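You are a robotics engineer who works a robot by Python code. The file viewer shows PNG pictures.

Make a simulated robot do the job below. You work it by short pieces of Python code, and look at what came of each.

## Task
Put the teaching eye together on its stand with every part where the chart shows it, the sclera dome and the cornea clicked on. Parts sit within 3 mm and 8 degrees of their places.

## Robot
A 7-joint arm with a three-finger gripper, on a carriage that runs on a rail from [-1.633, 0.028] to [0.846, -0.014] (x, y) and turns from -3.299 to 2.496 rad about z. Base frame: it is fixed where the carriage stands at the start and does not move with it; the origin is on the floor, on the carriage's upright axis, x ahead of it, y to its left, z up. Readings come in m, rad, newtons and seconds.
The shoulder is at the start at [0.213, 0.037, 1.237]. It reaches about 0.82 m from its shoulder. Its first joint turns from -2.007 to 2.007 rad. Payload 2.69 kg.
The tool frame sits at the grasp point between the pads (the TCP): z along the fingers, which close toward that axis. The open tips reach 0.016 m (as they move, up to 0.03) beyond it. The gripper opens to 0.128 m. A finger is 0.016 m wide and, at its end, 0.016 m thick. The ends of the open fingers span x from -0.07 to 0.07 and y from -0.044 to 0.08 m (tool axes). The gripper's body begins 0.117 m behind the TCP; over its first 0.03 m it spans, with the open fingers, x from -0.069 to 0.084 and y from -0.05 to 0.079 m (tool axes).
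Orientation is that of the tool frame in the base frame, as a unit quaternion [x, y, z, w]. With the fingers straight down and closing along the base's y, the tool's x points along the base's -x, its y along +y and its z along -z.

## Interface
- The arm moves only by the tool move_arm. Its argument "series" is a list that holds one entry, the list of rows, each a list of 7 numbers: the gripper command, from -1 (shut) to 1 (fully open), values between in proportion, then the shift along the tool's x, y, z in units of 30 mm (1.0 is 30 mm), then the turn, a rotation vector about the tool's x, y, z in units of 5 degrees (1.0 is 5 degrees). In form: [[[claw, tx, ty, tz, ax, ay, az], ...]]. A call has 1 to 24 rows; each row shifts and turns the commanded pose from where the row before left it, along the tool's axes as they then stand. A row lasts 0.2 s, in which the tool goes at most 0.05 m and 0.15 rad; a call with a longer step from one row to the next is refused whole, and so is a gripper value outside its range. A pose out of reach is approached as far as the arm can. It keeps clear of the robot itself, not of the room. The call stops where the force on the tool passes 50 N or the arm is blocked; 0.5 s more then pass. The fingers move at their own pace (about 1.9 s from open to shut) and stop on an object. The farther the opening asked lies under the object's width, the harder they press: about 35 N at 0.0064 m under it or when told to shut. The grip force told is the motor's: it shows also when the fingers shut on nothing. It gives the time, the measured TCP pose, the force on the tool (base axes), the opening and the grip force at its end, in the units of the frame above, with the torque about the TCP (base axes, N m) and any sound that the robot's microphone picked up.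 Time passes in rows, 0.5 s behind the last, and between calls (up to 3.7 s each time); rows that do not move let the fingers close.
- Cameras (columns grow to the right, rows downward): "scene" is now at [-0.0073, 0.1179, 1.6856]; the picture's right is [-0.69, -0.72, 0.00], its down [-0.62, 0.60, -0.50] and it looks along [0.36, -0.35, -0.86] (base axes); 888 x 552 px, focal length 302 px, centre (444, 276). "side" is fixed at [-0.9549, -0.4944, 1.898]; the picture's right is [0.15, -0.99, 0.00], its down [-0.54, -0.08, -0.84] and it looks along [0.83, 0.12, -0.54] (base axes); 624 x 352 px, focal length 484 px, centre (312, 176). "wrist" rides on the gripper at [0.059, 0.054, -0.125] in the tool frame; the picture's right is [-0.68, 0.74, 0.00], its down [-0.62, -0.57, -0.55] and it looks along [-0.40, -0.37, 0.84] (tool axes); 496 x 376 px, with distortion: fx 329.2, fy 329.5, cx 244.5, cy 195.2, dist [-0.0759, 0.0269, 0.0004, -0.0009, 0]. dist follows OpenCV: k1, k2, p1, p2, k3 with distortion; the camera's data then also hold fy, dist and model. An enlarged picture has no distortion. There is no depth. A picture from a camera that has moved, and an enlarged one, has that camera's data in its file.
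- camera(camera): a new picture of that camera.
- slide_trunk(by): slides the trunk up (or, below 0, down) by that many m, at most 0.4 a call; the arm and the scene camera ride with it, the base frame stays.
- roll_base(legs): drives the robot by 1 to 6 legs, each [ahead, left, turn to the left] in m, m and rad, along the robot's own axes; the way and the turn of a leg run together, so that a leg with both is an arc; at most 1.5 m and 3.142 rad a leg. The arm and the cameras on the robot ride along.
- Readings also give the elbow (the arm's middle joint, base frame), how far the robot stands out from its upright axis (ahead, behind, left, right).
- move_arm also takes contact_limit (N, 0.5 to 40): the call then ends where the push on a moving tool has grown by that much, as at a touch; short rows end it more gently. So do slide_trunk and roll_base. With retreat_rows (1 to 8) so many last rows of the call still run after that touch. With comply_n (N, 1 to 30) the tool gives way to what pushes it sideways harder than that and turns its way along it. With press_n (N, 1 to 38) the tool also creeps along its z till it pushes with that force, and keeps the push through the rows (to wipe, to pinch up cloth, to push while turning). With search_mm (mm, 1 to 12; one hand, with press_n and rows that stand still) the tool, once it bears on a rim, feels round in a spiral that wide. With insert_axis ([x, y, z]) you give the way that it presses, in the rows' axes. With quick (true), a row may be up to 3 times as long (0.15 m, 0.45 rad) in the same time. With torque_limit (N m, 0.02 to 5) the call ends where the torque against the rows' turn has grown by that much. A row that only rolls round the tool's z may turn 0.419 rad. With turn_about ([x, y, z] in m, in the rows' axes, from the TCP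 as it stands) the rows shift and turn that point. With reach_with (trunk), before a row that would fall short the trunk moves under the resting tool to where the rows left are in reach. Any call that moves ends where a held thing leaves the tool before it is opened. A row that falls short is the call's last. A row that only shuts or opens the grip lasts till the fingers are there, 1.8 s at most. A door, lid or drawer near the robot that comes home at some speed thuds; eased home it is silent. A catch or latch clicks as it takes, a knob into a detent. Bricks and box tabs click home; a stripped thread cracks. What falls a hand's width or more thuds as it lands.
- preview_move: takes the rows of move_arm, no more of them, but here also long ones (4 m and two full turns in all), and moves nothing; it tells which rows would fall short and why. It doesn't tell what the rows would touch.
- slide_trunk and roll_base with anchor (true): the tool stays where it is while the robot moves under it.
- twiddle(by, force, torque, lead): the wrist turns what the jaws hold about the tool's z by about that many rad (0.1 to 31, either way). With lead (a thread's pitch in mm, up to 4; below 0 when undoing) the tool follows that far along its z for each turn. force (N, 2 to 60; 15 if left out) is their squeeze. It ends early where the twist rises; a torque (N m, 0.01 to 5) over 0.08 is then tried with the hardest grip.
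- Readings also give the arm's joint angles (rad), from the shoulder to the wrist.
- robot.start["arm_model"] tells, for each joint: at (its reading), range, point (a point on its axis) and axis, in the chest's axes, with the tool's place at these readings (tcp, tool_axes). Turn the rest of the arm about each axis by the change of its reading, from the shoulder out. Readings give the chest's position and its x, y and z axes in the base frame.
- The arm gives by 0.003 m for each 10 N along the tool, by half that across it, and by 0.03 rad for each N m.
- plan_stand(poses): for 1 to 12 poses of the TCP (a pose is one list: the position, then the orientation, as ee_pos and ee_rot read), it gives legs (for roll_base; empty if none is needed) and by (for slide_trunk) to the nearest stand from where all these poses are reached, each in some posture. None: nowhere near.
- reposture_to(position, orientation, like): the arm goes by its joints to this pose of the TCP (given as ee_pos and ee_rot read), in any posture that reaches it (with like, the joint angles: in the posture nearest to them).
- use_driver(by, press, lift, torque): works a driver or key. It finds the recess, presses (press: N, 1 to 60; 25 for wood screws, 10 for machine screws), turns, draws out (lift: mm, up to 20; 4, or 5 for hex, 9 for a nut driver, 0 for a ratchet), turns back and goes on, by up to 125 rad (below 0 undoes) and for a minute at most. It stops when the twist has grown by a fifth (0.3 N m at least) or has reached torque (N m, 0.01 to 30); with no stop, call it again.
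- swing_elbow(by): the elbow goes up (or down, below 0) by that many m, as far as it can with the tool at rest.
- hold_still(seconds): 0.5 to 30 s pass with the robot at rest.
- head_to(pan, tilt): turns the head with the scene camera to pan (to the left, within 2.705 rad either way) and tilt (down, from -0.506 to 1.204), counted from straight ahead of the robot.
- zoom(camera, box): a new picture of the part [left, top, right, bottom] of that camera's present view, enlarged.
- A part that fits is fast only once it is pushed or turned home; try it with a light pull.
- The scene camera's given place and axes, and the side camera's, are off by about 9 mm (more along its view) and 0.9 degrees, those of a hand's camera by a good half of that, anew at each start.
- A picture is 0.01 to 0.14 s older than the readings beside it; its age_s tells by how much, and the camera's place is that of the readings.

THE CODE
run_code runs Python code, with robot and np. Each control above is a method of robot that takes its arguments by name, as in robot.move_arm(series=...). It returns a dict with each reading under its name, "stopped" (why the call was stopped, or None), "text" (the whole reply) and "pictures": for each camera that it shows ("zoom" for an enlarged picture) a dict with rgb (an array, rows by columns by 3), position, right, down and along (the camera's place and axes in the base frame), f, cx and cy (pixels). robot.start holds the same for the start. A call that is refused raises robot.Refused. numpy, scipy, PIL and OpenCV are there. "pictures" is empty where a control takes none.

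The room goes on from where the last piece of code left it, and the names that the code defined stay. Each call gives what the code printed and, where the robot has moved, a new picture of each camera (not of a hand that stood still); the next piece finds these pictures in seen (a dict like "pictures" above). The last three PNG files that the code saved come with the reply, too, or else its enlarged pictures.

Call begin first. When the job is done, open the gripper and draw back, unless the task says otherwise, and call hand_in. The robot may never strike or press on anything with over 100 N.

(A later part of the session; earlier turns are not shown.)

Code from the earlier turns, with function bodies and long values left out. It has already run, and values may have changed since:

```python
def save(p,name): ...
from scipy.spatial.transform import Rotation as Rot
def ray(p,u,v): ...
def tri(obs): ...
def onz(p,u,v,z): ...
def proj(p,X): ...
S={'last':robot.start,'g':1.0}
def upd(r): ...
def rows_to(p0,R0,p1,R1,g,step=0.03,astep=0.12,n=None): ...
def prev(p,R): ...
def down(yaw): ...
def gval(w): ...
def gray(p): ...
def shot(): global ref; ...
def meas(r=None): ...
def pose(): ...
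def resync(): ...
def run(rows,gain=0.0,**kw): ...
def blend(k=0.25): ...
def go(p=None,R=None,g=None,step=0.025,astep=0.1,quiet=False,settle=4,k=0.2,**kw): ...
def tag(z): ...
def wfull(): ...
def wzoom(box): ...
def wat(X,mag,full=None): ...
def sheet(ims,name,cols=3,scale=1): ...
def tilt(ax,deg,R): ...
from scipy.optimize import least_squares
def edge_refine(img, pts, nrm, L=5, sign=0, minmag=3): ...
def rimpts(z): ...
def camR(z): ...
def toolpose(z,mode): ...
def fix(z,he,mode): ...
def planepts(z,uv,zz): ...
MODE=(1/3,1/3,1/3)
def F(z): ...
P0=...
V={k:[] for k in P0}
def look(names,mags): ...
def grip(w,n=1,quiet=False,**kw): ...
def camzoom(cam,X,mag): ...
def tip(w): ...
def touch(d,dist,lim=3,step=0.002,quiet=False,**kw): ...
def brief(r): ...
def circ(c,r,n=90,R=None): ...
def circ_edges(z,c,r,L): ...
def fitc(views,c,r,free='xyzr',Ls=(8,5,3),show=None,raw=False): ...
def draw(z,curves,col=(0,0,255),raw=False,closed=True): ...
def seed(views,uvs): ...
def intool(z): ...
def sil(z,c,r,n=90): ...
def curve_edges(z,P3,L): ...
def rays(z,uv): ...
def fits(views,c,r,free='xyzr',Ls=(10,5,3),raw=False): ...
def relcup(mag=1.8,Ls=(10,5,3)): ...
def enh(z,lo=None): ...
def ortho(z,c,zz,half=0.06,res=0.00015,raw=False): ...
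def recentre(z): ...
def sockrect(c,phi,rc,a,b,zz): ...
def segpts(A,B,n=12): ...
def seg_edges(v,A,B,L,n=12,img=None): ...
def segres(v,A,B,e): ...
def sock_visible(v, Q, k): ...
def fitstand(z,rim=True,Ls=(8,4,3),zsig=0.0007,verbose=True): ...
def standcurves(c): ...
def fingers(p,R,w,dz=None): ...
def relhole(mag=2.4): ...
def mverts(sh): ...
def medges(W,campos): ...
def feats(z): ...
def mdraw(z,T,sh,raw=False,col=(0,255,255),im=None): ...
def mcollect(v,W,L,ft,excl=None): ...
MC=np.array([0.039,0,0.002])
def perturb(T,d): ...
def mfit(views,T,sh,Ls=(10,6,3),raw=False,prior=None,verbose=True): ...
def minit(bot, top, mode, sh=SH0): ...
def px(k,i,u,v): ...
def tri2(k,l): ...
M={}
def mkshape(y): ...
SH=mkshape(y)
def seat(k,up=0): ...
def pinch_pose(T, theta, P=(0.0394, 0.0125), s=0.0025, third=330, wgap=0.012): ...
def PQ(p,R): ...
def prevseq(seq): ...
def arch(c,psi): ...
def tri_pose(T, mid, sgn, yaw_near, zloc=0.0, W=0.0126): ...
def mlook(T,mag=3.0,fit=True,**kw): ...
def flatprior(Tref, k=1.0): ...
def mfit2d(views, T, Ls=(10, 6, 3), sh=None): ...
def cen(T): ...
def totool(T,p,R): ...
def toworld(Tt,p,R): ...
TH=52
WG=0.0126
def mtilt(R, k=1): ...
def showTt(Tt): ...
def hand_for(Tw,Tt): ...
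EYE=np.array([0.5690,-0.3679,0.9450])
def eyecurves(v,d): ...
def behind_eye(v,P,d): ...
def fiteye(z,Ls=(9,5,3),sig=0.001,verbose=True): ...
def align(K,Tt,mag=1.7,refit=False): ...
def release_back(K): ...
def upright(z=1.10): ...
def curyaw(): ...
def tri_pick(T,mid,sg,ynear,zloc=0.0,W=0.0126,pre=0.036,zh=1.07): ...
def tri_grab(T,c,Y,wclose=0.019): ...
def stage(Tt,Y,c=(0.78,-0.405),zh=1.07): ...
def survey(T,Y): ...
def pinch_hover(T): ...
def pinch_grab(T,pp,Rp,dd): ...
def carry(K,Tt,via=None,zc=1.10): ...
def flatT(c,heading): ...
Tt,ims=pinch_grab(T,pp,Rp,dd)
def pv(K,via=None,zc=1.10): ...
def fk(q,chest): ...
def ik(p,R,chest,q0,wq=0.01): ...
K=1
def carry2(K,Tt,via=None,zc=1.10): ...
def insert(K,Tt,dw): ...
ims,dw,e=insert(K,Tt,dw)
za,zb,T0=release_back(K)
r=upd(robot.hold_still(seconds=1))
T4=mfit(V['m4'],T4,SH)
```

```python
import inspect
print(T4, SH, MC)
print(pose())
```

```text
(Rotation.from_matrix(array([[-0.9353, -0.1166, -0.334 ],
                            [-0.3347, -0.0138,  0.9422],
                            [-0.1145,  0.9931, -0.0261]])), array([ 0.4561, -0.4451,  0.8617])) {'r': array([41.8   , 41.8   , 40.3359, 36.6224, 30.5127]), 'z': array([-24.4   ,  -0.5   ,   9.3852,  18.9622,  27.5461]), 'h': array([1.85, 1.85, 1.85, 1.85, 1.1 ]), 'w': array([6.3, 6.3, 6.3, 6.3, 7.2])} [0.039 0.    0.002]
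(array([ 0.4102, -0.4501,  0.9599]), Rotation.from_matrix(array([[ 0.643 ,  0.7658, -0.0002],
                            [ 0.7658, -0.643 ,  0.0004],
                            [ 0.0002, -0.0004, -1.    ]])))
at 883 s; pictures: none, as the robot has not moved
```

```python
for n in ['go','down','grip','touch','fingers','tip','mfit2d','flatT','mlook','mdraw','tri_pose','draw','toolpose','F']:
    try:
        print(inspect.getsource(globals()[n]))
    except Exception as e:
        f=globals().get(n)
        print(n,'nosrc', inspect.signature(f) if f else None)
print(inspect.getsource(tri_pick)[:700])
z=mlook(T4,2.5); f=wfull()
sheet([f['rgb'],z['rgb'],mdraw(z,T4,SH)],'a.png',3)
```

```text
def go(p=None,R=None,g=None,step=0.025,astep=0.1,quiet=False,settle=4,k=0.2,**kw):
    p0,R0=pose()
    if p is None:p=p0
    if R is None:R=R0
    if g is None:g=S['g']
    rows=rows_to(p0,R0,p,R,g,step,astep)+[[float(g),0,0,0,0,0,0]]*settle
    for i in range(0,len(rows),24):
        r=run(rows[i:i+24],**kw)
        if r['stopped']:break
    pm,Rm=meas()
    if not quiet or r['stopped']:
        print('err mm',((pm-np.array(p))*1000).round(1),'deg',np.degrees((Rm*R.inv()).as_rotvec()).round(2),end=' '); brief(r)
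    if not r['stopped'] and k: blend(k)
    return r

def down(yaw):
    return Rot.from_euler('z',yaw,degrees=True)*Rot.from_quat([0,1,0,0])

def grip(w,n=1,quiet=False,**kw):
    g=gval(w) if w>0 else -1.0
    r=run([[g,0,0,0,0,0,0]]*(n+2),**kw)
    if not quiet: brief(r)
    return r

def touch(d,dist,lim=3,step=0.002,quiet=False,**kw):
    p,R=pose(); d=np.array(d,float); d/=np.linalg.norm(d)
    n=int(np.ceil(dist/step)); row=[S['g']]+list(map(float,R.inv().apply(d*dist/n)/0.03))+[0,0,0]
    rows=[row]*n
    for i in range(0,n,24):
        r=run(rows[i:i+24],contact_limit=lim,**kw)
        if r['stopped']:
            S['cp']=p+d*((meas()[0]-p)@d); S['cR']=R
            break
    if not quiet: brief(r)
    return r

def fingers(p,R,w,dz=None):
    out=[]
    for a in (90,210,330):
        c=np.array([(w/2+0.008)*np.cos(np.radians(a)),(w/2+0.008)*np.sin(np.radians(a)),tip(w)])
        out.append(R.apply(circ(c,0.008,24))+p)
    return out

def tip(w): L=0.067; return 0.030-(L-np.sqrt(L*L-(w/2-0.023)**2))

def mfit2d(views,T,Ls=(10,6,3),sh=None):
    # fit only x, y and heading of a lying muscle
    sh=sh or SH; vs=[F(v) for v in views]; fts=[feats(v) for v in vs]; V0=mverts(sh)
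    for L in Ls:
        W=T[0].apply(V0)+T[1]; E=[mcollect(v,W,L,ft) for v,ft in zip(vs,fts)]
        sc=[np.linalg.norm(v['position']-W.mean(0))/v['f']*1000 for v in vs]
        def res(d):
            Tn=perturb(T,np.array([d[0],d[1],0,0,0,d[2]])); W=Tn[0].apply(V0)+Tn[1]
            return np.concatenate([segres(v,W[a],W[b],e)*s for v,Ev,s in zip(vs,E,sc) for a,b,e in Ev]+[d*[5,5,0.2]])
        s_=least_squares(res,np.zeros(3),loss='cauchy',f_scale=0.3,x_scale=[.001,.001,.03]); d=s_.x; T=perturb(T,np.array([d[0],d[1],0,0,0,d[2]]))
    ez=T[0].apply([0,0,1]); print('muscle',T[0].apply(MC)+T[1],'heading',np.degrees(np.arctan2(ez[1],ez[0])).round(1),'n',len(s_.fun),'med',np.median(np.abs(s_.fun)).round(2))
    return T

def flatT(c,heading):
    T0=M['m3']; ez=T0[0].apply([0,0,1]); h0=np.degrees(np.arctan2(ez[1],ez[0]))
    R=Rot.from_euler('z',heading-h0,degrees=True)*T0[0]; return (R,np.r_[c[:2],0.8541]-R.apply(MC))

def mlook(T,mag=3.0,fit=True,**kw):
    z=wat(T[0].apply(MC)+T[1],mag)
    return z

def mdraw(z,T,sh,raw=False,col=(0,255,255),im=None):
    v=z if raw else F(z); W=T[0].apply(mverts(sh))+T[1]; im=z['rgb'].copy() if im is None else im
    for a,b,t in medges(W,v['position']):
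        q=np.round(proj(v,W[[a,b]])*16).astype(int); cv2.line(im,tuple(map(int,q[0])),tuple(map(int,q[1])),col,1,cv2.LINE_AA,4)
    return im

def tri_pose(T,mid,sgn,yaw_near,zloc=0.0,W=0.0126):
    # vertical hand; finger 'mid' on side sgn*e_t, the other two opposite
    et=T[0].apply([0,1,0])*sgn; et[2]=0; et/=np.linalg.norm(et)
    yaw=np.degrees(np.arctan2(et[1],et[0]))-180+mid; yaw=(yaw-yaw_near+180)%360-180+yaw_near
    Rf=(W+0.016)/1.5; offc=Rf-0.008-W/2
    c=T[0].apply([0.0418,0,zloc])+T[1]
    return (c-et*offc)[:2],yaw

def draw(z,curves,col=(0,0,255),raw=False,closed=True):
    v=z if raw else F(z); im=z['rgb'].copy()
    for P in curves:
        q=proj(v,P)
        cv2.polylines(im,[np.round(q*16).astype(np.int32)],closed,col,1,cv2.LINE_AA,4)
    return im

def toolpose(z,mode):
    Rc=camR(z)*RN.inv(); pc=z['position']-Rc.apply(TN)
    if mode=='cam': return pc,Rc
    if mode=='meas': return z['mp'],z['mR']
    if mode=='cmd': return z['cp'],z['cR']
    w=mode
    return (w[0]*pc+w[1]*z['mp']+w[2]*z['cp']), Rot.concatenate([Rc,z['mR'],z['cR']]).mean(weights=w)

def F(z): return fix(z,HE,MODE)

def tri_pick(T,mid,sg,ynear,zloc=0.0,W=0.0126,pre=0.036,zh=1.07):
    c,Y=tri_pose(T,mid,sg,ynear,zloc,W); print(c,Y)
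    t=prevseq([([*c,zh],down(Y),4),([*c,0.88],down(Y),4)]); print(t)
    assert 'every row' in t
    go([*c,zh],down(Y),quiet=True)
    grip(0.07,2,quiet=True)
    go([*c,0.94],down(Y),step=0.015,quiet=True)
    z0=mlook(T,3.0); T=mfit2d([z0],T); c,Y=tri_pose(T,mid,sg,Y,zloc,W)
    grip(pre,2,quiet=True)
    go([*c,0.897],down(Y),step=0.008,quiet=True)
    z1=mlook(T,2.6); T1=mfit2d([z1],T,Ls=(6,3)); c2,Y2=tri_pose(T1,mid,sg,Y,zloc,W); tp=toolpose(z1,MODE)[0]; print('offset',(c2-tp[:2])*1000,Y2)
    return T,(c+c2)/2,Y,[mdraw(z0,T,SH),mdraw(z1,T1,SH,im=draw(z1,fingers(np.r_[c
at 883 s; pictures: a.png
```

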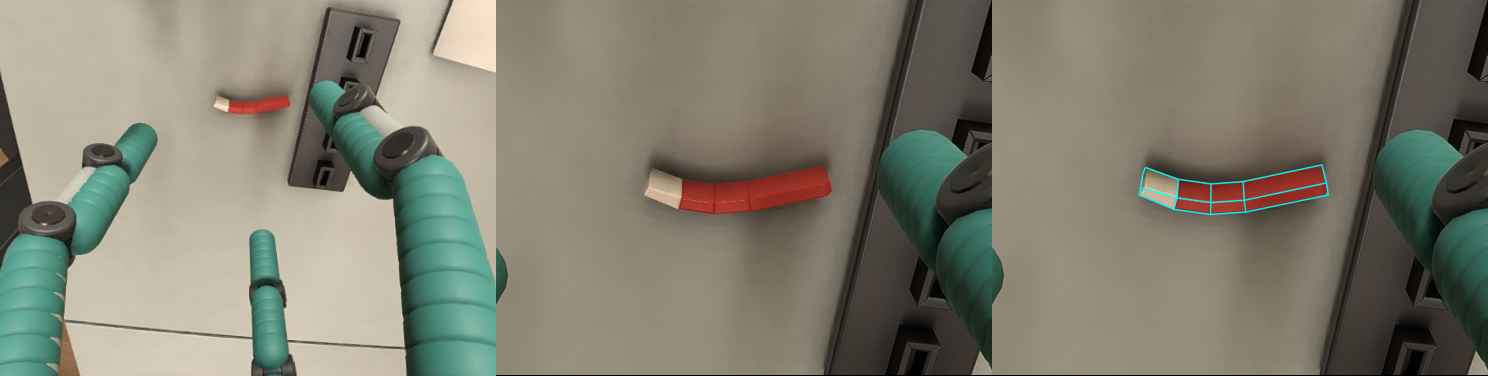

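```python
n=np.array([0.993,0.118,0]); n/=np.linalg.norm(n)
W=T4[0].apply(mverts(SH))+T4[1]; print(W)
cp=T4[0].apply([0.0432,0.003,0.002])+T4[1]; print('contact',cp)
w=0.014; Rf=w/2+0.008; Y=-83
start=cp-n*(0.008+0.004+Rf); start[2]=0.8495+tip(w)+0.008; print(start)
print(prevseq([([*start[:2],0.93],down(Y),3),(start,down(Y),3),(start+n*0.02,down(Y),2)]))
go([*start[:2],0.94],down(Y),quiet=True)
grip(w,2)
go([*start[:2],0.905],down(Y),step=0.008)
z=mlook(T4,2.2); f=wfull()
sheet([f['rgb'],z['rgb'],mdraw(z,T4,SH,im=draw(z,fingers(start,down(Y),w)))],'a.png',3)
```

```text
[[ 0.4242 -0.4826  0.851 ]
 [ 0.4227 -0.4828  0.8636]
 [ 0.4262 -0.4816  0.864 ]
 [ 0.4277 -0.4814  0.8515]
 [ 0.4162 -0.46    0.8504]
 [ 0.4147 -0.4602  0.8629]
 [ 0.4183 -0.4592  0.8634]
 [ 0.4197 -0.459   0.8508]
 [ 0.4142 -0.4499  0.8503]
 [ 0.4127 -0.45    0.8628]
 [ 0.4164 -0.4497  0.8633]
 [ 0.4179 -0.4495  0.8508]
 [ 0.4145 -0.4392  0.8505]
 [ 0.413  -0.4393  0.863 ]
 [ 0.4166 -0.4399  0.8634]
 [ 0.4181 -0.4397  0.8509]
 [ 0.4182 -0.429   0.8502]
 [ 0.4165 -0.4292  0.8645]
 [ 0.4186 -0.4298  0.8647]
 [ 0.4203 -0.4296  0.8504]]
contact [ 0.4147 -0.4577  0.8596]
[ 0.3879 -0.4609  0.8856]
every row is in reach
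pos [ 0.3895 -0.4626  0.9396] F [-0.5, 0.3, -0.7] T [0.0, 0.0, 0.02] open 0.0141 gf 0.0 | mean force: [0.0, 0.01, -0.04]
err mm [-0.2 -0.6 -0.2] deg [-0.01  0.16 -0.03] pos [ 0.3877 -0.4615  0.9048] F [-0.2, 0.4, -0.7] T [0.02, -0.02, 0.02] open 0.0141 gf 0.1 | mean force: [-0.21, 0.05, -0.2]
at 890 s; pictures: scene, wrist, side, a.png
```

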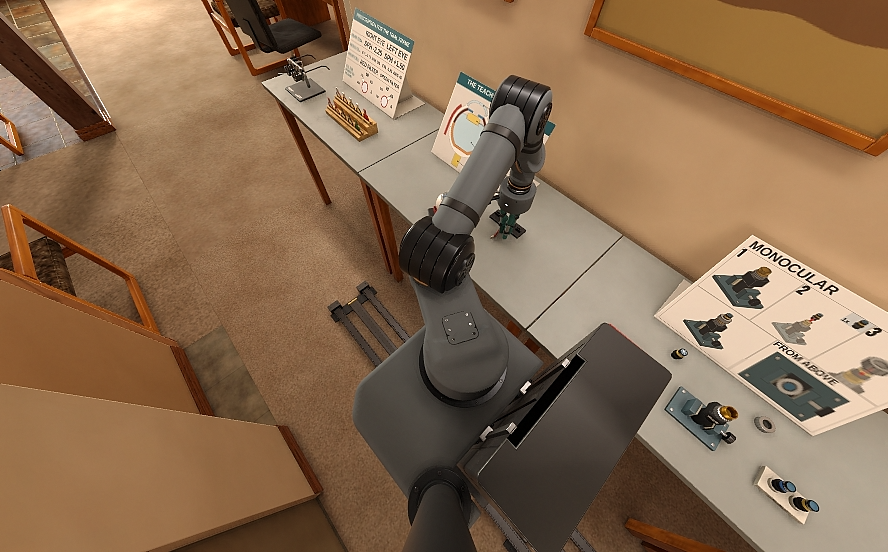

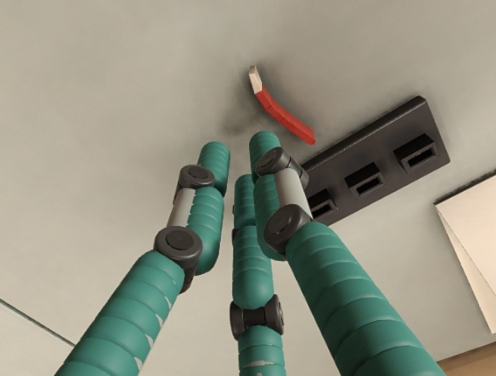

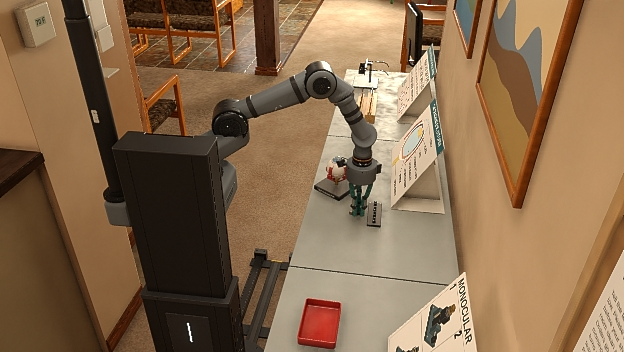

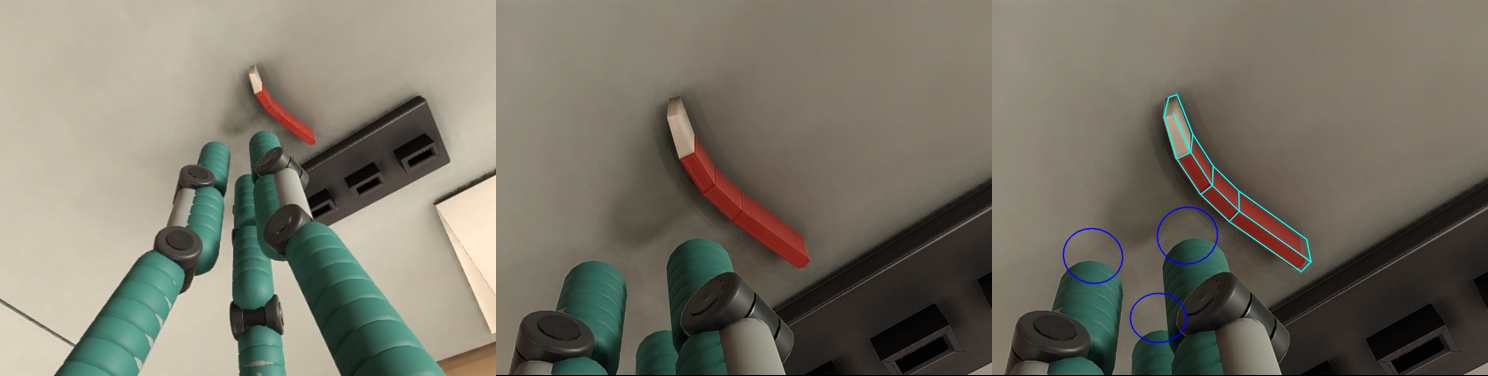

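```python
go(start,down(Y),step=0.003,contact_limit=3)
z1=mlook(T4,2.4)
go(start+n*0.004,down(Y),step=0.001,k=0,quiet=True,settle=0)
go(start+n*0.009+[0,0,0.003],down(Y),step=0.001,k=0,contact_limit=3)
z2=mlook(T4,2.4)
sheet([z1['rgb'],mdraw(z2,T4,SH),z2['rgb']],'a.png',3)
```

```text
err mm [ 0.3 -0.9  1.3] deg [-0.01  0.16 -0.03] pos [ 0.3882 -0.4618  0.8869] F [1.2, 0.9, -1.0] T [-0.03, 0.01, 0.01] open 0.0141 gf 0.1 | mean force: [0.17, -0.24, -0.34]
err mm [ 1.9 -0.7 -1.1] deg [-0.01  0.16 -0.03] pos [ 0.3987 -0.4606  0.8875] F [-0.3, -1.1, 0.0] T [-0.01, -0.01, 0.0] open 0.0141 gf 0.1 | mean force: [-0.09, 0.0, -0.11]
at 896 s; pictures: scene, wrist, side, a.png
```

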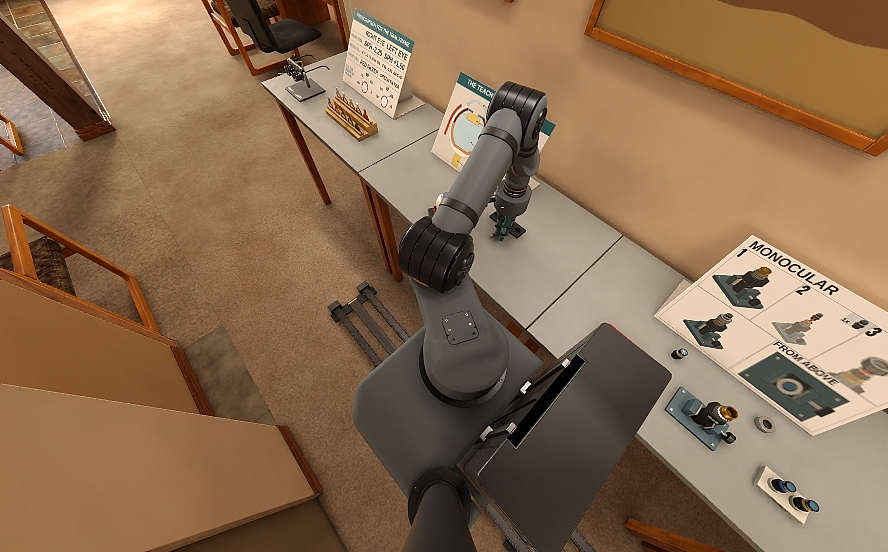

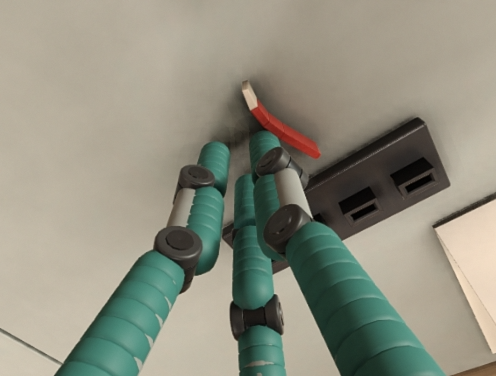

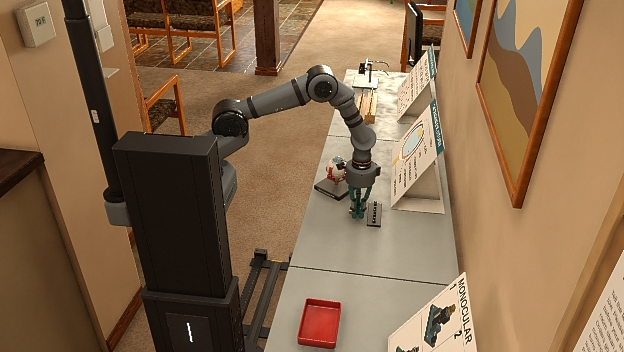

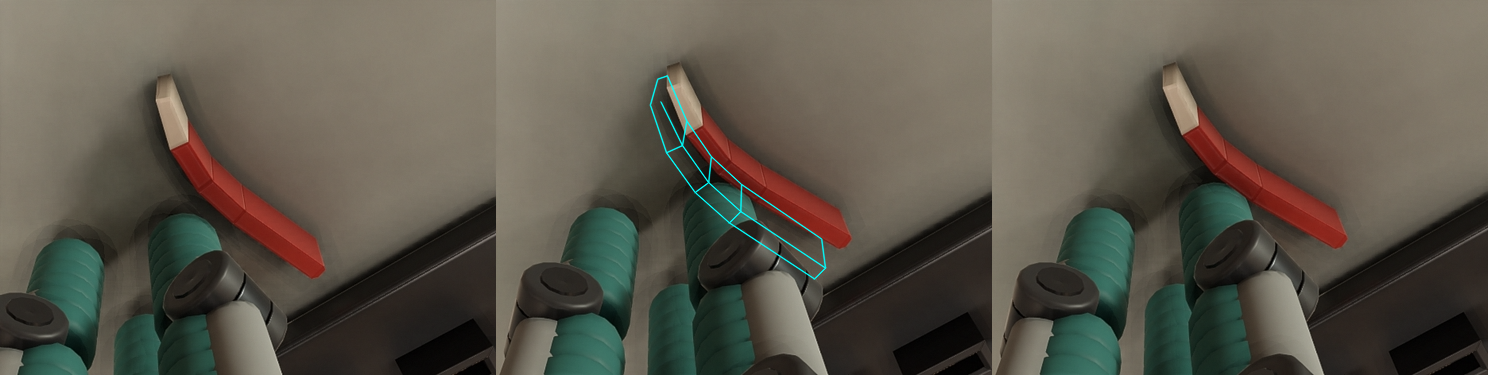

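```python
Ts=(T4[0],T4[1]+n*0.005)
Ta=mfit2d([z2],Ts)
zz=mlook(Ta,4)
sheet([mdraw(z1,T4,SH),mdraw(z2,Ta,SH),zz['rgb']],'a.png',3,1.3)
```

```text
muscle [ 0.425  -0.4551  0.8571] heading 114.4 n 76 med 0.09
at 896 s; pictures: a.png
```

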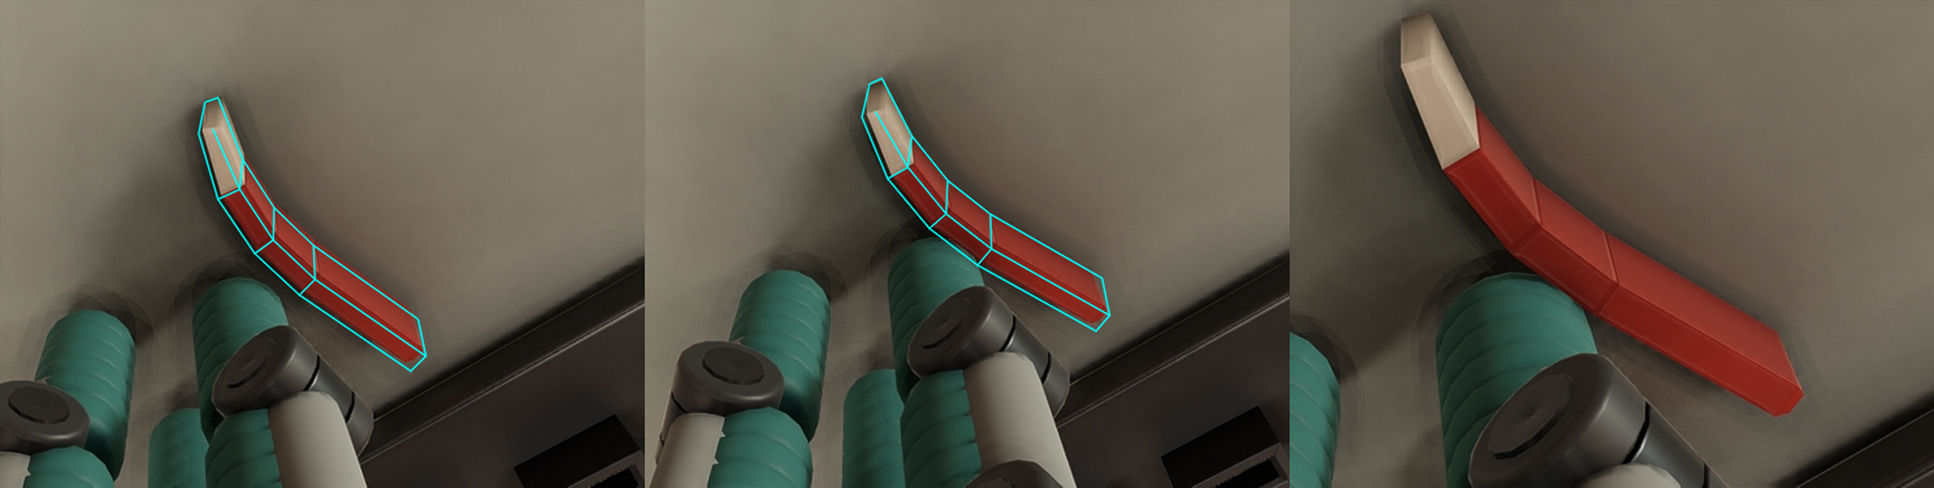

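```python
p,R=pose(); go(p-n*0.005,R,step=0.002,quiet=True,k=0); r=go([*(p-n*0.005)[:2],0.94],R,step=0.01)
print(r['joint angles'], [j['range'] for j in robot.start['arm_model']['joints']] if 'joints' in robot.start['arm_model'] else robot.start['arm_model'])
print(r['text'])
print(TH,WG)
```

```text
err mm [-1.7  1.1 -0.6] deg [ 0.1  -0.24  0.06] pos [ 0.3902 -0.4594  0.9394] F [0.6, -0.6, 0.7] T [0.01, 0.0, -0.04] open 0.0141 gf 0.1 | mean force: [0.21, 0.2, 0.2]
[0.469, 0.86, 0.932, 1.648, -0.161, 0.654, -0.037] {'at': [-0.2351, 0.22235, 0.35343, 1.52838, -0.43459, 1.4961, -0.42202], 'range': [[-1.95477, 1.95477], [-2.35619, 2.35619], [-0.31416, 2.70526], [0.03491, 2.56563], [-2.86234, 2.86234], [-2.86234, 2.86234], [-3.00197, 3.00197]], 'point': [[0.06, 0.0, -0.1], [0.2127, 0.0366, -0.02], [0.2127, 0.0366, 0.0], [0.345, 0.0382, 0.2573], [0.4268, 0.0393, 0.2679], [0.5777, 0.0412, 0.2194], [0.5777, 0.0412, 0.1494]], 'axis': [[0.0, 0.0, -1.0], [0.0, 0.0, -1.0], [-0.0127, 0.9999, 0.0], [-0.0127, 0.9999, 0.0], [0.9519, 0.0121, -0.3061], [0.3546, 0.79, -0.5002], [0.0, 0.0, -1.0]], 'slides': [False, False, False, False, False, False, False], 'tcp': [0.5777, 0.0412, -0.0606], 'tool_axes': [[-1.0, -0.0001, 0.0], [-0.0001, 1.0, 0.0], [0.0, 0.0, -1.0]]}
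time_s: 899.1
ee_pos: [0.3902, -0.4594, 0.9394]
ee_rot: [0.662, 0.749, 0.002, 0.001]
ft_force: [0.6, -0.6, 0.7]
mean force: [0.21, 0.2, 0.2]
wrist_torque: [0.01, 0.0, -0.04]
opening: 0.0141
gripper_force: 0.1
joint angles: [0.469, 0.86, 0.932, 1.648, -0.161, 0.654, -0.037]
elbow: [0.3496, -0.3102, 1.3982]
joints allow a turn about the tool's z of: [3.142, -3.142]
trunk travel left (down, up): [-0.872, 0.118]
robot x, y, heading: [0.0821, -0.0037, 0.019]
stands out: [0.976, 1.931, 0.231, 0.531]
chest position: [0.0847, -0.0017, 1.2558]
chest axes: [[0.9998, 0.0178, 0.0], [-0.0178, 0.9998, -0.0001], [0.0, 0.0001, 1.0]]
head pan, tilt: [-0.766, 1.045]
52 0.0126
at 899 s; pictures: scene, wrist, side
```

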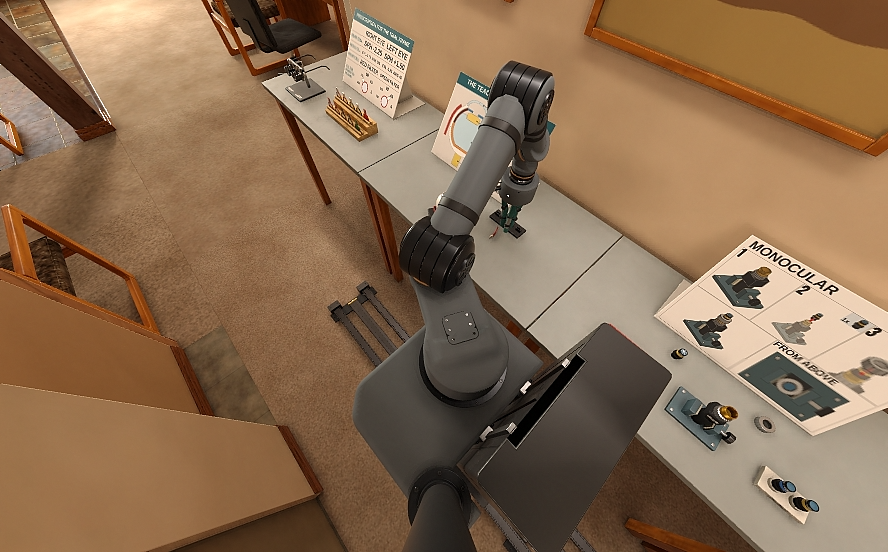

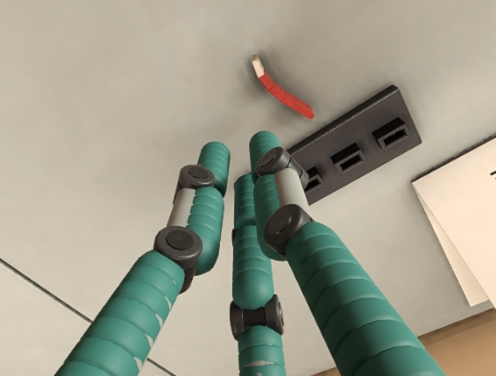

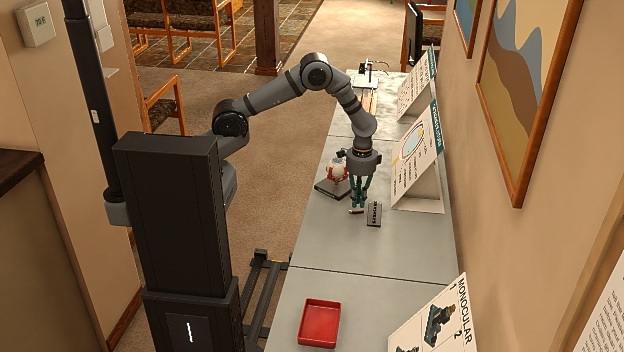

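```python
chest=np.array(r['chest position']); q0=np.array(r['joint angles'])
def track(seq,q,N=8):
    p0,R0=pose(); out=[]; worst=0; mq=0
    for p,R in seq:
        p=np.array(p); rv=(R*R0.inv()).as_rotvec()
        for t in np.linspace(0,1,N+1)[1:]:
            qn,e=ik(p0+(p-p0)*t,Rot.from_rotvec(rv*t)*R0,chest,q); worst=max(worst,e); mq=max(mq,np.abs(qn-q).max()); q=qn
        out.append(q); p0,R0=p,R
    return out,worst,mq
def lean(R,dirdeg,deg):
    d=np.array([np.cos(np.radians(dirdeg)),np.sin(np.radians(dirdeg)),0]); return Rot.from_rotvec(np.cross([0,0,1],d)*np.radians(deg))*R
for a,Y0 in [(210,42),(330,-198)]:
  for L in [-135,-90,-45,0,135,180,225]:
    Y1=Y0+(L-12)
    if not -250<Y1<85: continue
    c=np.array([0.27,-0.40]); d=np.array([np.cos(np.radians(L)),np.sin(np.radians(L))])
    seq=[([0.42,-0.455,0.94],down((Y0-83)/2)),([0.42,-0.455,0.89],down(Y0)),([*c,0.96],down((Y0+Y1)/2)),([*c,0.96],down(Y1)),([*c,0.96],lean(down(Y1),L,60)),([*(c+d*0.02),0.885],lean(down(Y1),L,60))]
    o,wv,mq=track(seq,q0,5); print(a,L,Y1,round(wv,3),round(mq,2),o[-1].round(2), fk(o[-1],chest)[2][5].round(2))
```

```text
210 -135 -105 0.0 0.36 [ 1.39  0.39  1.63  0.95 -0.09  1.86 -0.82] [ 0.08 -0.59  1.03]
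210 -90 -60 0.257 0.75 [ 1.39 -0.    1.84  0.27 -0.86  2.57 -1.38] [ 0.26 -0.63  1.05]
210 -45 -15 0.191 0.58 [ 1.08 -0.    1.86  0.27 -1.3   2.55 -1.82] [ 0.45 -0.56  1.05]
210 0 30 0.0 0.61 [ 0.49  0.42  1.55  1.2  -1.25  1.56 -1.3 ] [ 0.53 -0.4   1.03]
330 0 -210 0.0 0.43 [ 0.23  0.76  1.61  1.02 -1.33  1.64  2.74] [ 0.53 -0.4   1.03]
330 135 -75 0.05 0.61 [ 0.01  2.36  1.43  1.77  1.24  1.22 -3.  ] [ 0.08 -0.22  1.03]
330 180 -30 0.0 0.64 [ 0.9   1.37  1.47  1.51  0.42  1.37 -2.87] [ 0.01 -0.4   1.03]
330 225 15 0.0 0.44 [ 1.42  0.35  1.63  0.97 -0.08  1.84 -2.9 ] [ 0.08 -0.59  1.03]
at 899 s; pictures: none, as the robot has not moved
```

```python
for c in [(0.27,-0.40),(0.25,-0.37),(0.3,-0.37)]:
  for H in [-30,-45,-60,-90]:
    T=flatT(np.array(c),H); pp,Rp=pinch_pose(T,TH,wgap=WG)
    o,wv,mq=track([(pp+[0,0,0.08],mtilt(Rp)),(pp+[0,0,0.08],Rp),(pp,Rp)],q0,5); print(c,H,round(wv,3),round(mq,2),o[-1].round(2),fk(o[-1],chest)[2][5].round(2))
# thickness grip geometry in muscle frame (r,z) mm
Vv=mverts(SH)*1000; outer=Vv[0::4][:,[0,2]]; inner=Vv[3::4][:,[0,2]]
def dpoly(q,P):
    return min(np.linalg.norm(q-(a+np.clip((q-a)@(b-a)/((b-a)@(b-a)),0,1)*(b-a))) for a,b in zip(P[:-1],P[1:]))
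zc=3.5
def res(x):
    c=np.array([x[0],zc]); an=x[1]; Rf=x[2]
    f=[c+Rf*np.array([np.cos(an+k*2*np.pi/3),np.sin(an+k*2*np.pi/3)]) for k in range(3)]
    return [dpoly(f[0],inner)-8,dpoly(f[1],outer)-8,dpoly(f[2],outer)-8]
s=least_squares(res,[44,np.pi+0.15,13]); print(s.x,np.degrees(s.x[1]),s.fun,'w',2*(s.x[2]-8)); GX=s.x
ch=inner[-1]-inner[0]; print('chord angle',np.degrees(np.arctan2(-ch[0],ch[1])))
```

```text
(0.27, -0.4) -30 0.0 0.27 [ 0.66  0.51  1.37  1.24 -0.82  1.37 -0.2 ] [ 0.44 -0.5   1.1 ]
(0.27, -0.4) -45 0.0 0.26 [ 0.8   0.42  1.42  1.09 -0.73  1.53 -0.18] [ 0.41 -0.54  1.1 ]
(0.27, -0.4) -60 0.0 0.28 [ 0.92  0.37  1.45  1.   -0.65  1.64 -0.13] [ 0.37 -0.57  1.1 ]
(0.27, -0.4) -90 0.0 0.26 [ 1.05  0.42  1.45  1.   -0.43  1.65  0.09] [ 0.27 -0.6   1.1 ]
(0.25, -0.37) -30 0.0 0.32 [ 0.55  0.66  1.31  1.42 -0.83  1.22 -0.11] [ 0.42 -0.47  1.1 ]
(0.25, -0.37) -45 0.0 0.26 [ 0.7   0.58  1.34  1.31 -0.72  1.35 -0.1 ] [ 0.39 -0.51  1.1 ]
(0.25, -0.37) -60 0.0 0.24 [ 0.81  0.53  1.37  1.24 -0.62  1.44 -0.05] [ 0.35 -0.54  1.1 ]
(0.25, -0.37) -90 0.0 0.24 [ 0.96  0.58  1.37  1.22 -0.4   1.47  0.12] [ 0.25 -0.57  1.1 ]
(0.3, -0.37) -30 0.0 0.28 [ 0.58  0.52  1.35  1.3  -0.77  1.34 -0.14] [ 0.47 -0.47  1.1 ]
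(0.3, -0.37) -45 0.0 0.25 [ 0.7   0.46  1.39  1.18 -0.68  1.47 -0.11] [ 0.44 -0.51  1.1 ]
(0.3, -0.37) -60 0.0 0.26 [ 0.81  0.43  1.41  1.12 -0.58  1.55 -0.05] [ 0.4  -0.54  1.1 ]
(0.3, -0.37) -90 0.0 0.24 [ 0.92  0.52  1.39  1.16 -0.35  1.52  0.16] [ 0.3  -0.57  1.1 ]
[43.9404  3.2793 12.5465] 187.89264458064395 [ 0.  0. -0.] w 9.092958536891839
chord angle 11.387012465922377
at 899 s; pictures: none, as the robot has not moved
```

```python
z=mlook(Ta,2.6); Ta=mfit2d([z],Ta)
W=Ta[0].apply(mverts(SH))+Ta[1]; ch=W[19]-W[3]; ch[2]=0; ch/=np.linalg.norm(ch); n=np.array([ch[1],-ch[0],0]); print(n)
cp=Ta[0].apply([0.043,0.005,0.004])+Ta[1]
Y=np.degrees(np.arctan2(n[1],n[0]))-90
start=cp-n*(0.008+0.003+Rf); start[2]=0.8495+tip(w)+0.006; print(start,Y)
go([*start[:2],0.90],down(Y),step=0.01,quiet=True)
go([*start[:2],0.882],down(Y),step=0.004,contact_limit=3,quiet=True)
r=touch([0,0,-1],0.008,2.5,0.001)
z1=mlook(Ta,3); Tb=mfit2d([z1],Ta,Ls=(6,3))
tp,tR=toolpose(z1,MODE); print(tp,pose()[0])
fc=tp+tR.apply([0,Rf,tip(w)]); print('finger in muscle frame',Tb[0].inv().apply(fc-Tb[1])*1000)
sheet([z1['rgb'],mdraw(z1,Tb,SH,im=draw(z1,fingers(tp,tR,w)))],'a.png',2,1.6)
```

```text
muscle [ 0.425  -0.4557  0.8571] heading 114.3 n 97 med 0.06
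[0.9748 0.2232 0.    ]
[ 0.3947 -0.4615  0.8836] -77.10503647771024
pos [ 0.3946 -0.4621  0.8786] F [-0.1, -0.6, -0.4] T [0.02, -0.02, 0.01] open 0.0141 gf 0.1 | stopped in row 5: the force on the tool changed by as much as was asked; the commanded pose now lies on the row's line, as far along as the tool got
muscle [ 0.4254 -0.4557  0.8571] heading 114.5 n 128 med 0.07
[ 0.3946 -0.462   0.8783] [ 0.3947 -0.4616  0.8786]
finger in muscle frame [55.668  -4.9372  6.2178]
at 905 s; pictures: scene, wrist, side, a.png
```

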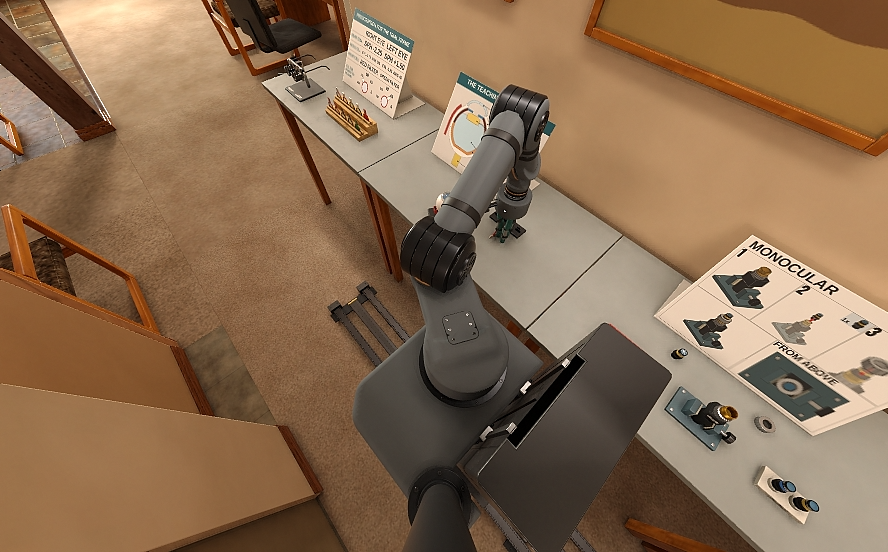

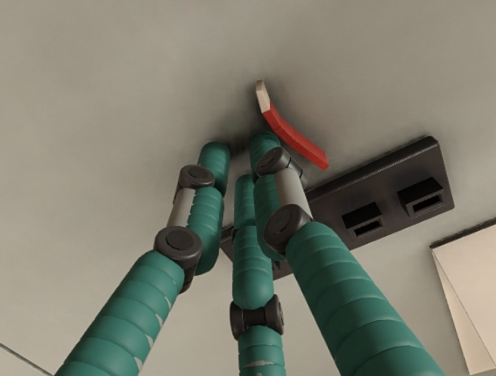

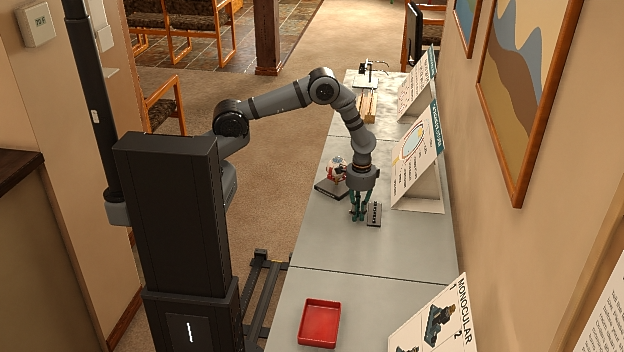

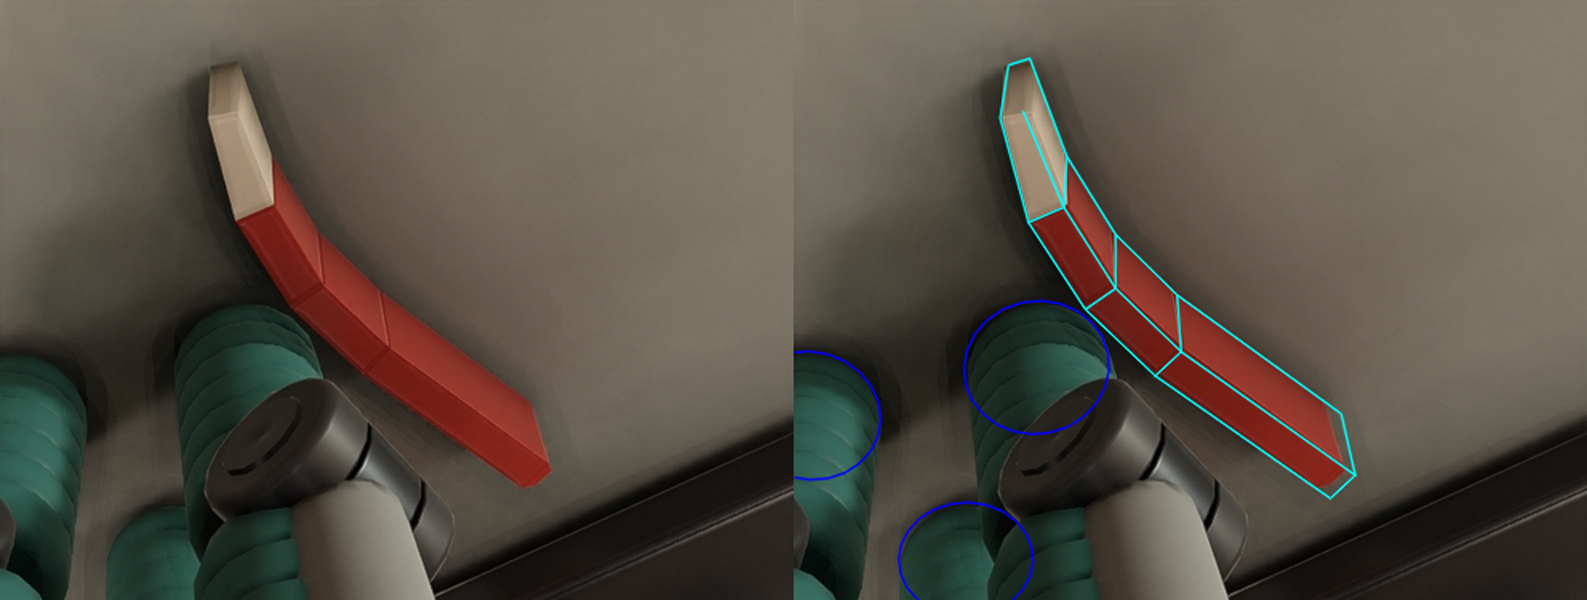

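```python
p,R=pose()
path=[(0,1.5),(0.5,3),(3,5.5),(5.5,8),(8,10.3),(11,11.7),(14.5,12),(18,12),(19,12),(19,12),(19,12)]
rows=[];last=(0,0)
for f_,h_ in path:
    d=(n*(f_-last[0])+np.array([0,0,h_-last[1]]))/1000; last=(f_,h_)
    rows.append([S['g']]+list(map(float,R.inv().apply(d)/0.03))+[0,0,0])
r=run(rows); brief(r)
z2=wat(cen(Tb)+n*0.012,2.6)
p,R=pose(); go(p+[0,0,0.03],R,step=0.006,quiet=True)
z3=wat(cen(Tb)+n*0.012,2.6)
sheet([z2,z3],'a.png',2,1.6)
```

```text
pos [ 0.4132 -0.4587  0.8904] F [-0.8, -1.0, -0.2] T [-0.03, 0.02, 0.02] open 0.0141 gf 0.0 | mean force: [0.3, 0.09, 0.41]
at 909 s; pictures: scene, wrist, side, a.png
```

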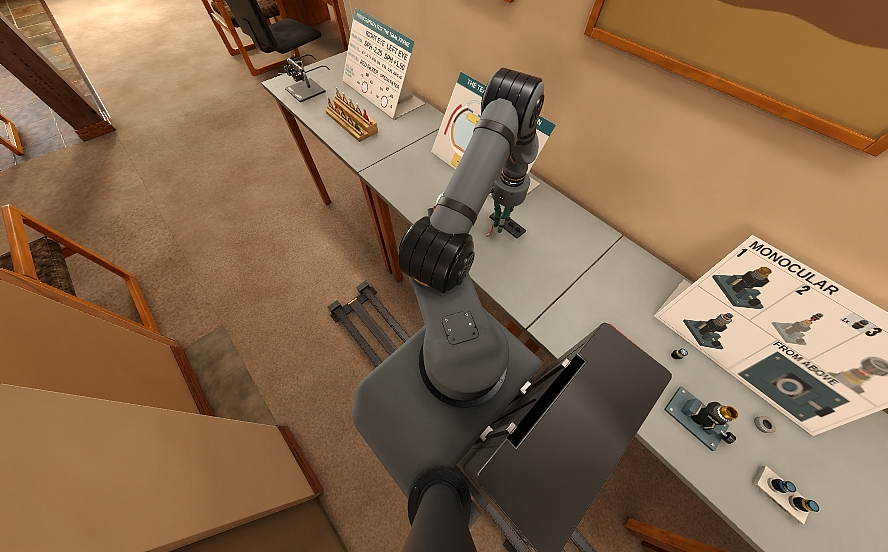

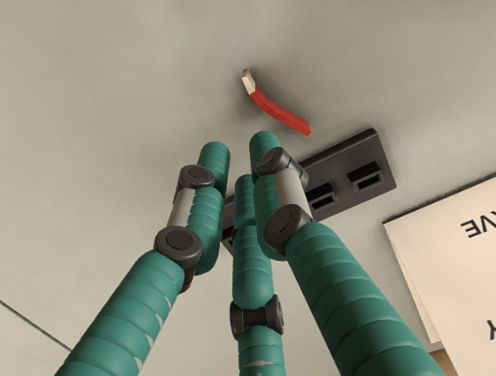

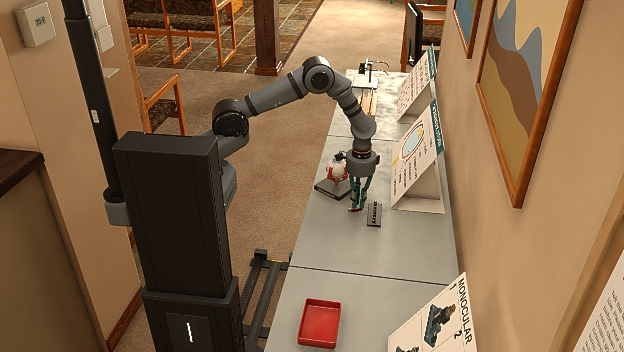

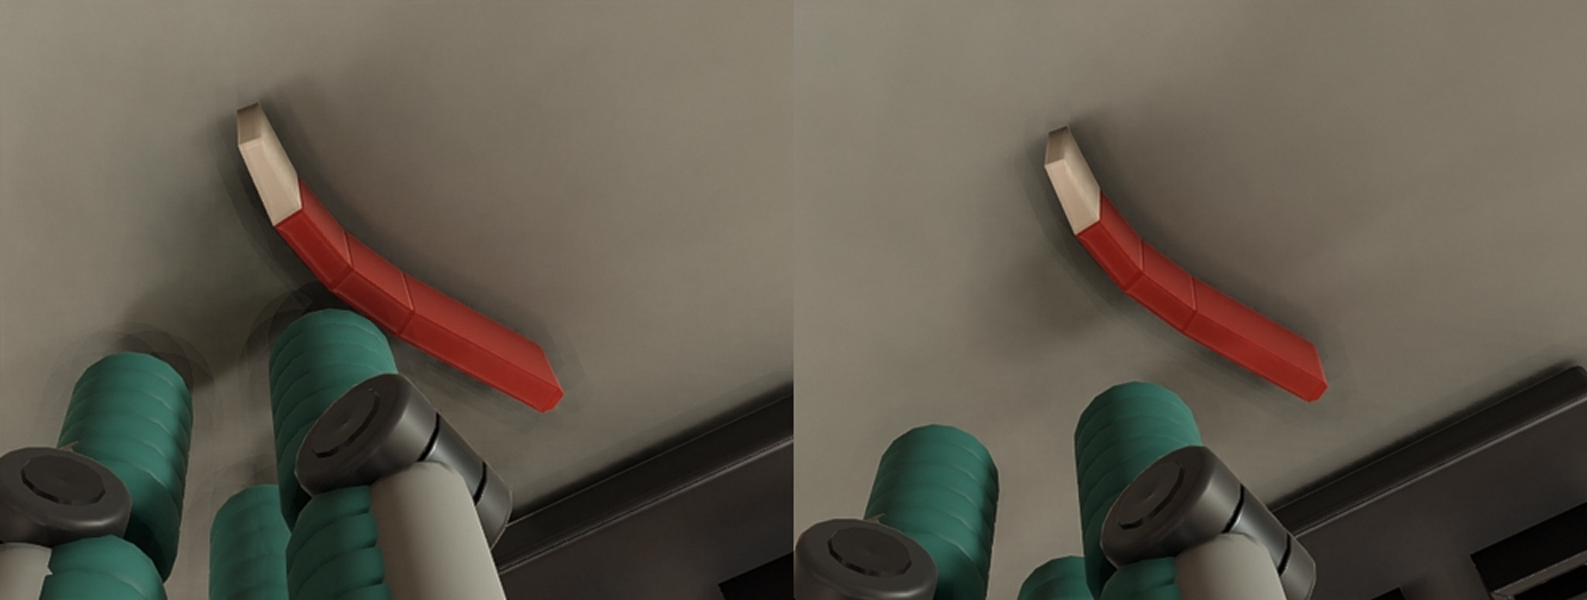

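```python
Tc=perturb((Tb[0],Tb[1]+n*0.018),np.array([0,0,0,0,0,0.05]))
Tc=mfit2d([z3],Tc,Ls=(16,10,6,3))
grip(0.075,2,quiet=True)
def end_pose(T,third=330,ynear=-13):
    a=T[0].apply([0.0418,0.003,-0.0238])+T[1]; b=T[0].apply([0.0305,0.003,0.0275])+T[1]
    ch=b-a; ch[2]=0; L=np.linalg.norm(ch); ch/=L; nn=np.array([ch[1],-ch[0],0])
    Rf=(L+0.016)/np.sqrt(3); c=(a+b)/2-nn*Rf/2
    yaw=np.degrees(np.arctan2(-nn[1],-nn[0]))-180+third; yaw=(yaw-ynear+180)%360-180+ynear
    return c[:2],yaw,2*(Rf-0.008),nn
c,Y,wg,nn=end_pose(Tc); print(c,Y,wg,nn)
go([*c,0.95],down(Y),quiet=True)
z4=mlook(Tc,2.0); Tc=mfit2d([z3,z4],Tc); c,Y,wg,nn=end_pose(Tc); print(c,Y,wg,nn)
sheet([mdraw(z3,Tc,SH),mdraw(z4,Tc,SH,im=draw(z4,fingers(np.r_[c,0.8795+0.004],down(Y),wg+0.008)))],'a.png',2,1.6)
print([f_.mean(0) for f_ in fingers(np.r_[c,0.8835],down(Y),wg+0.008)])
```

```text
muscle [ 0.4402 -0.4511  0.8571] heading 122.1 n 104 med 0.06
[ 0.4237 -0.4565] -10.280476134317041 0.06313137653674475 [0.9414 0.3374 0.    ]
muscle [ 0.4402 -0.4511  0.8571] heading 122.1 n 134 med 0.08
[ 0.4237 -0.4565] -10.231204073250808 0.06313137653674475 [0.9411 0.3382 0.    ]
[array([ 0.4314, -0.4136,  0.8547]), array([ 0.4569, -0.4847,  0.8547]), array([ 0.3827, -0.4713,  0.8547])]
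at 914 s; pictures: scene, wrist, side, a.png
```

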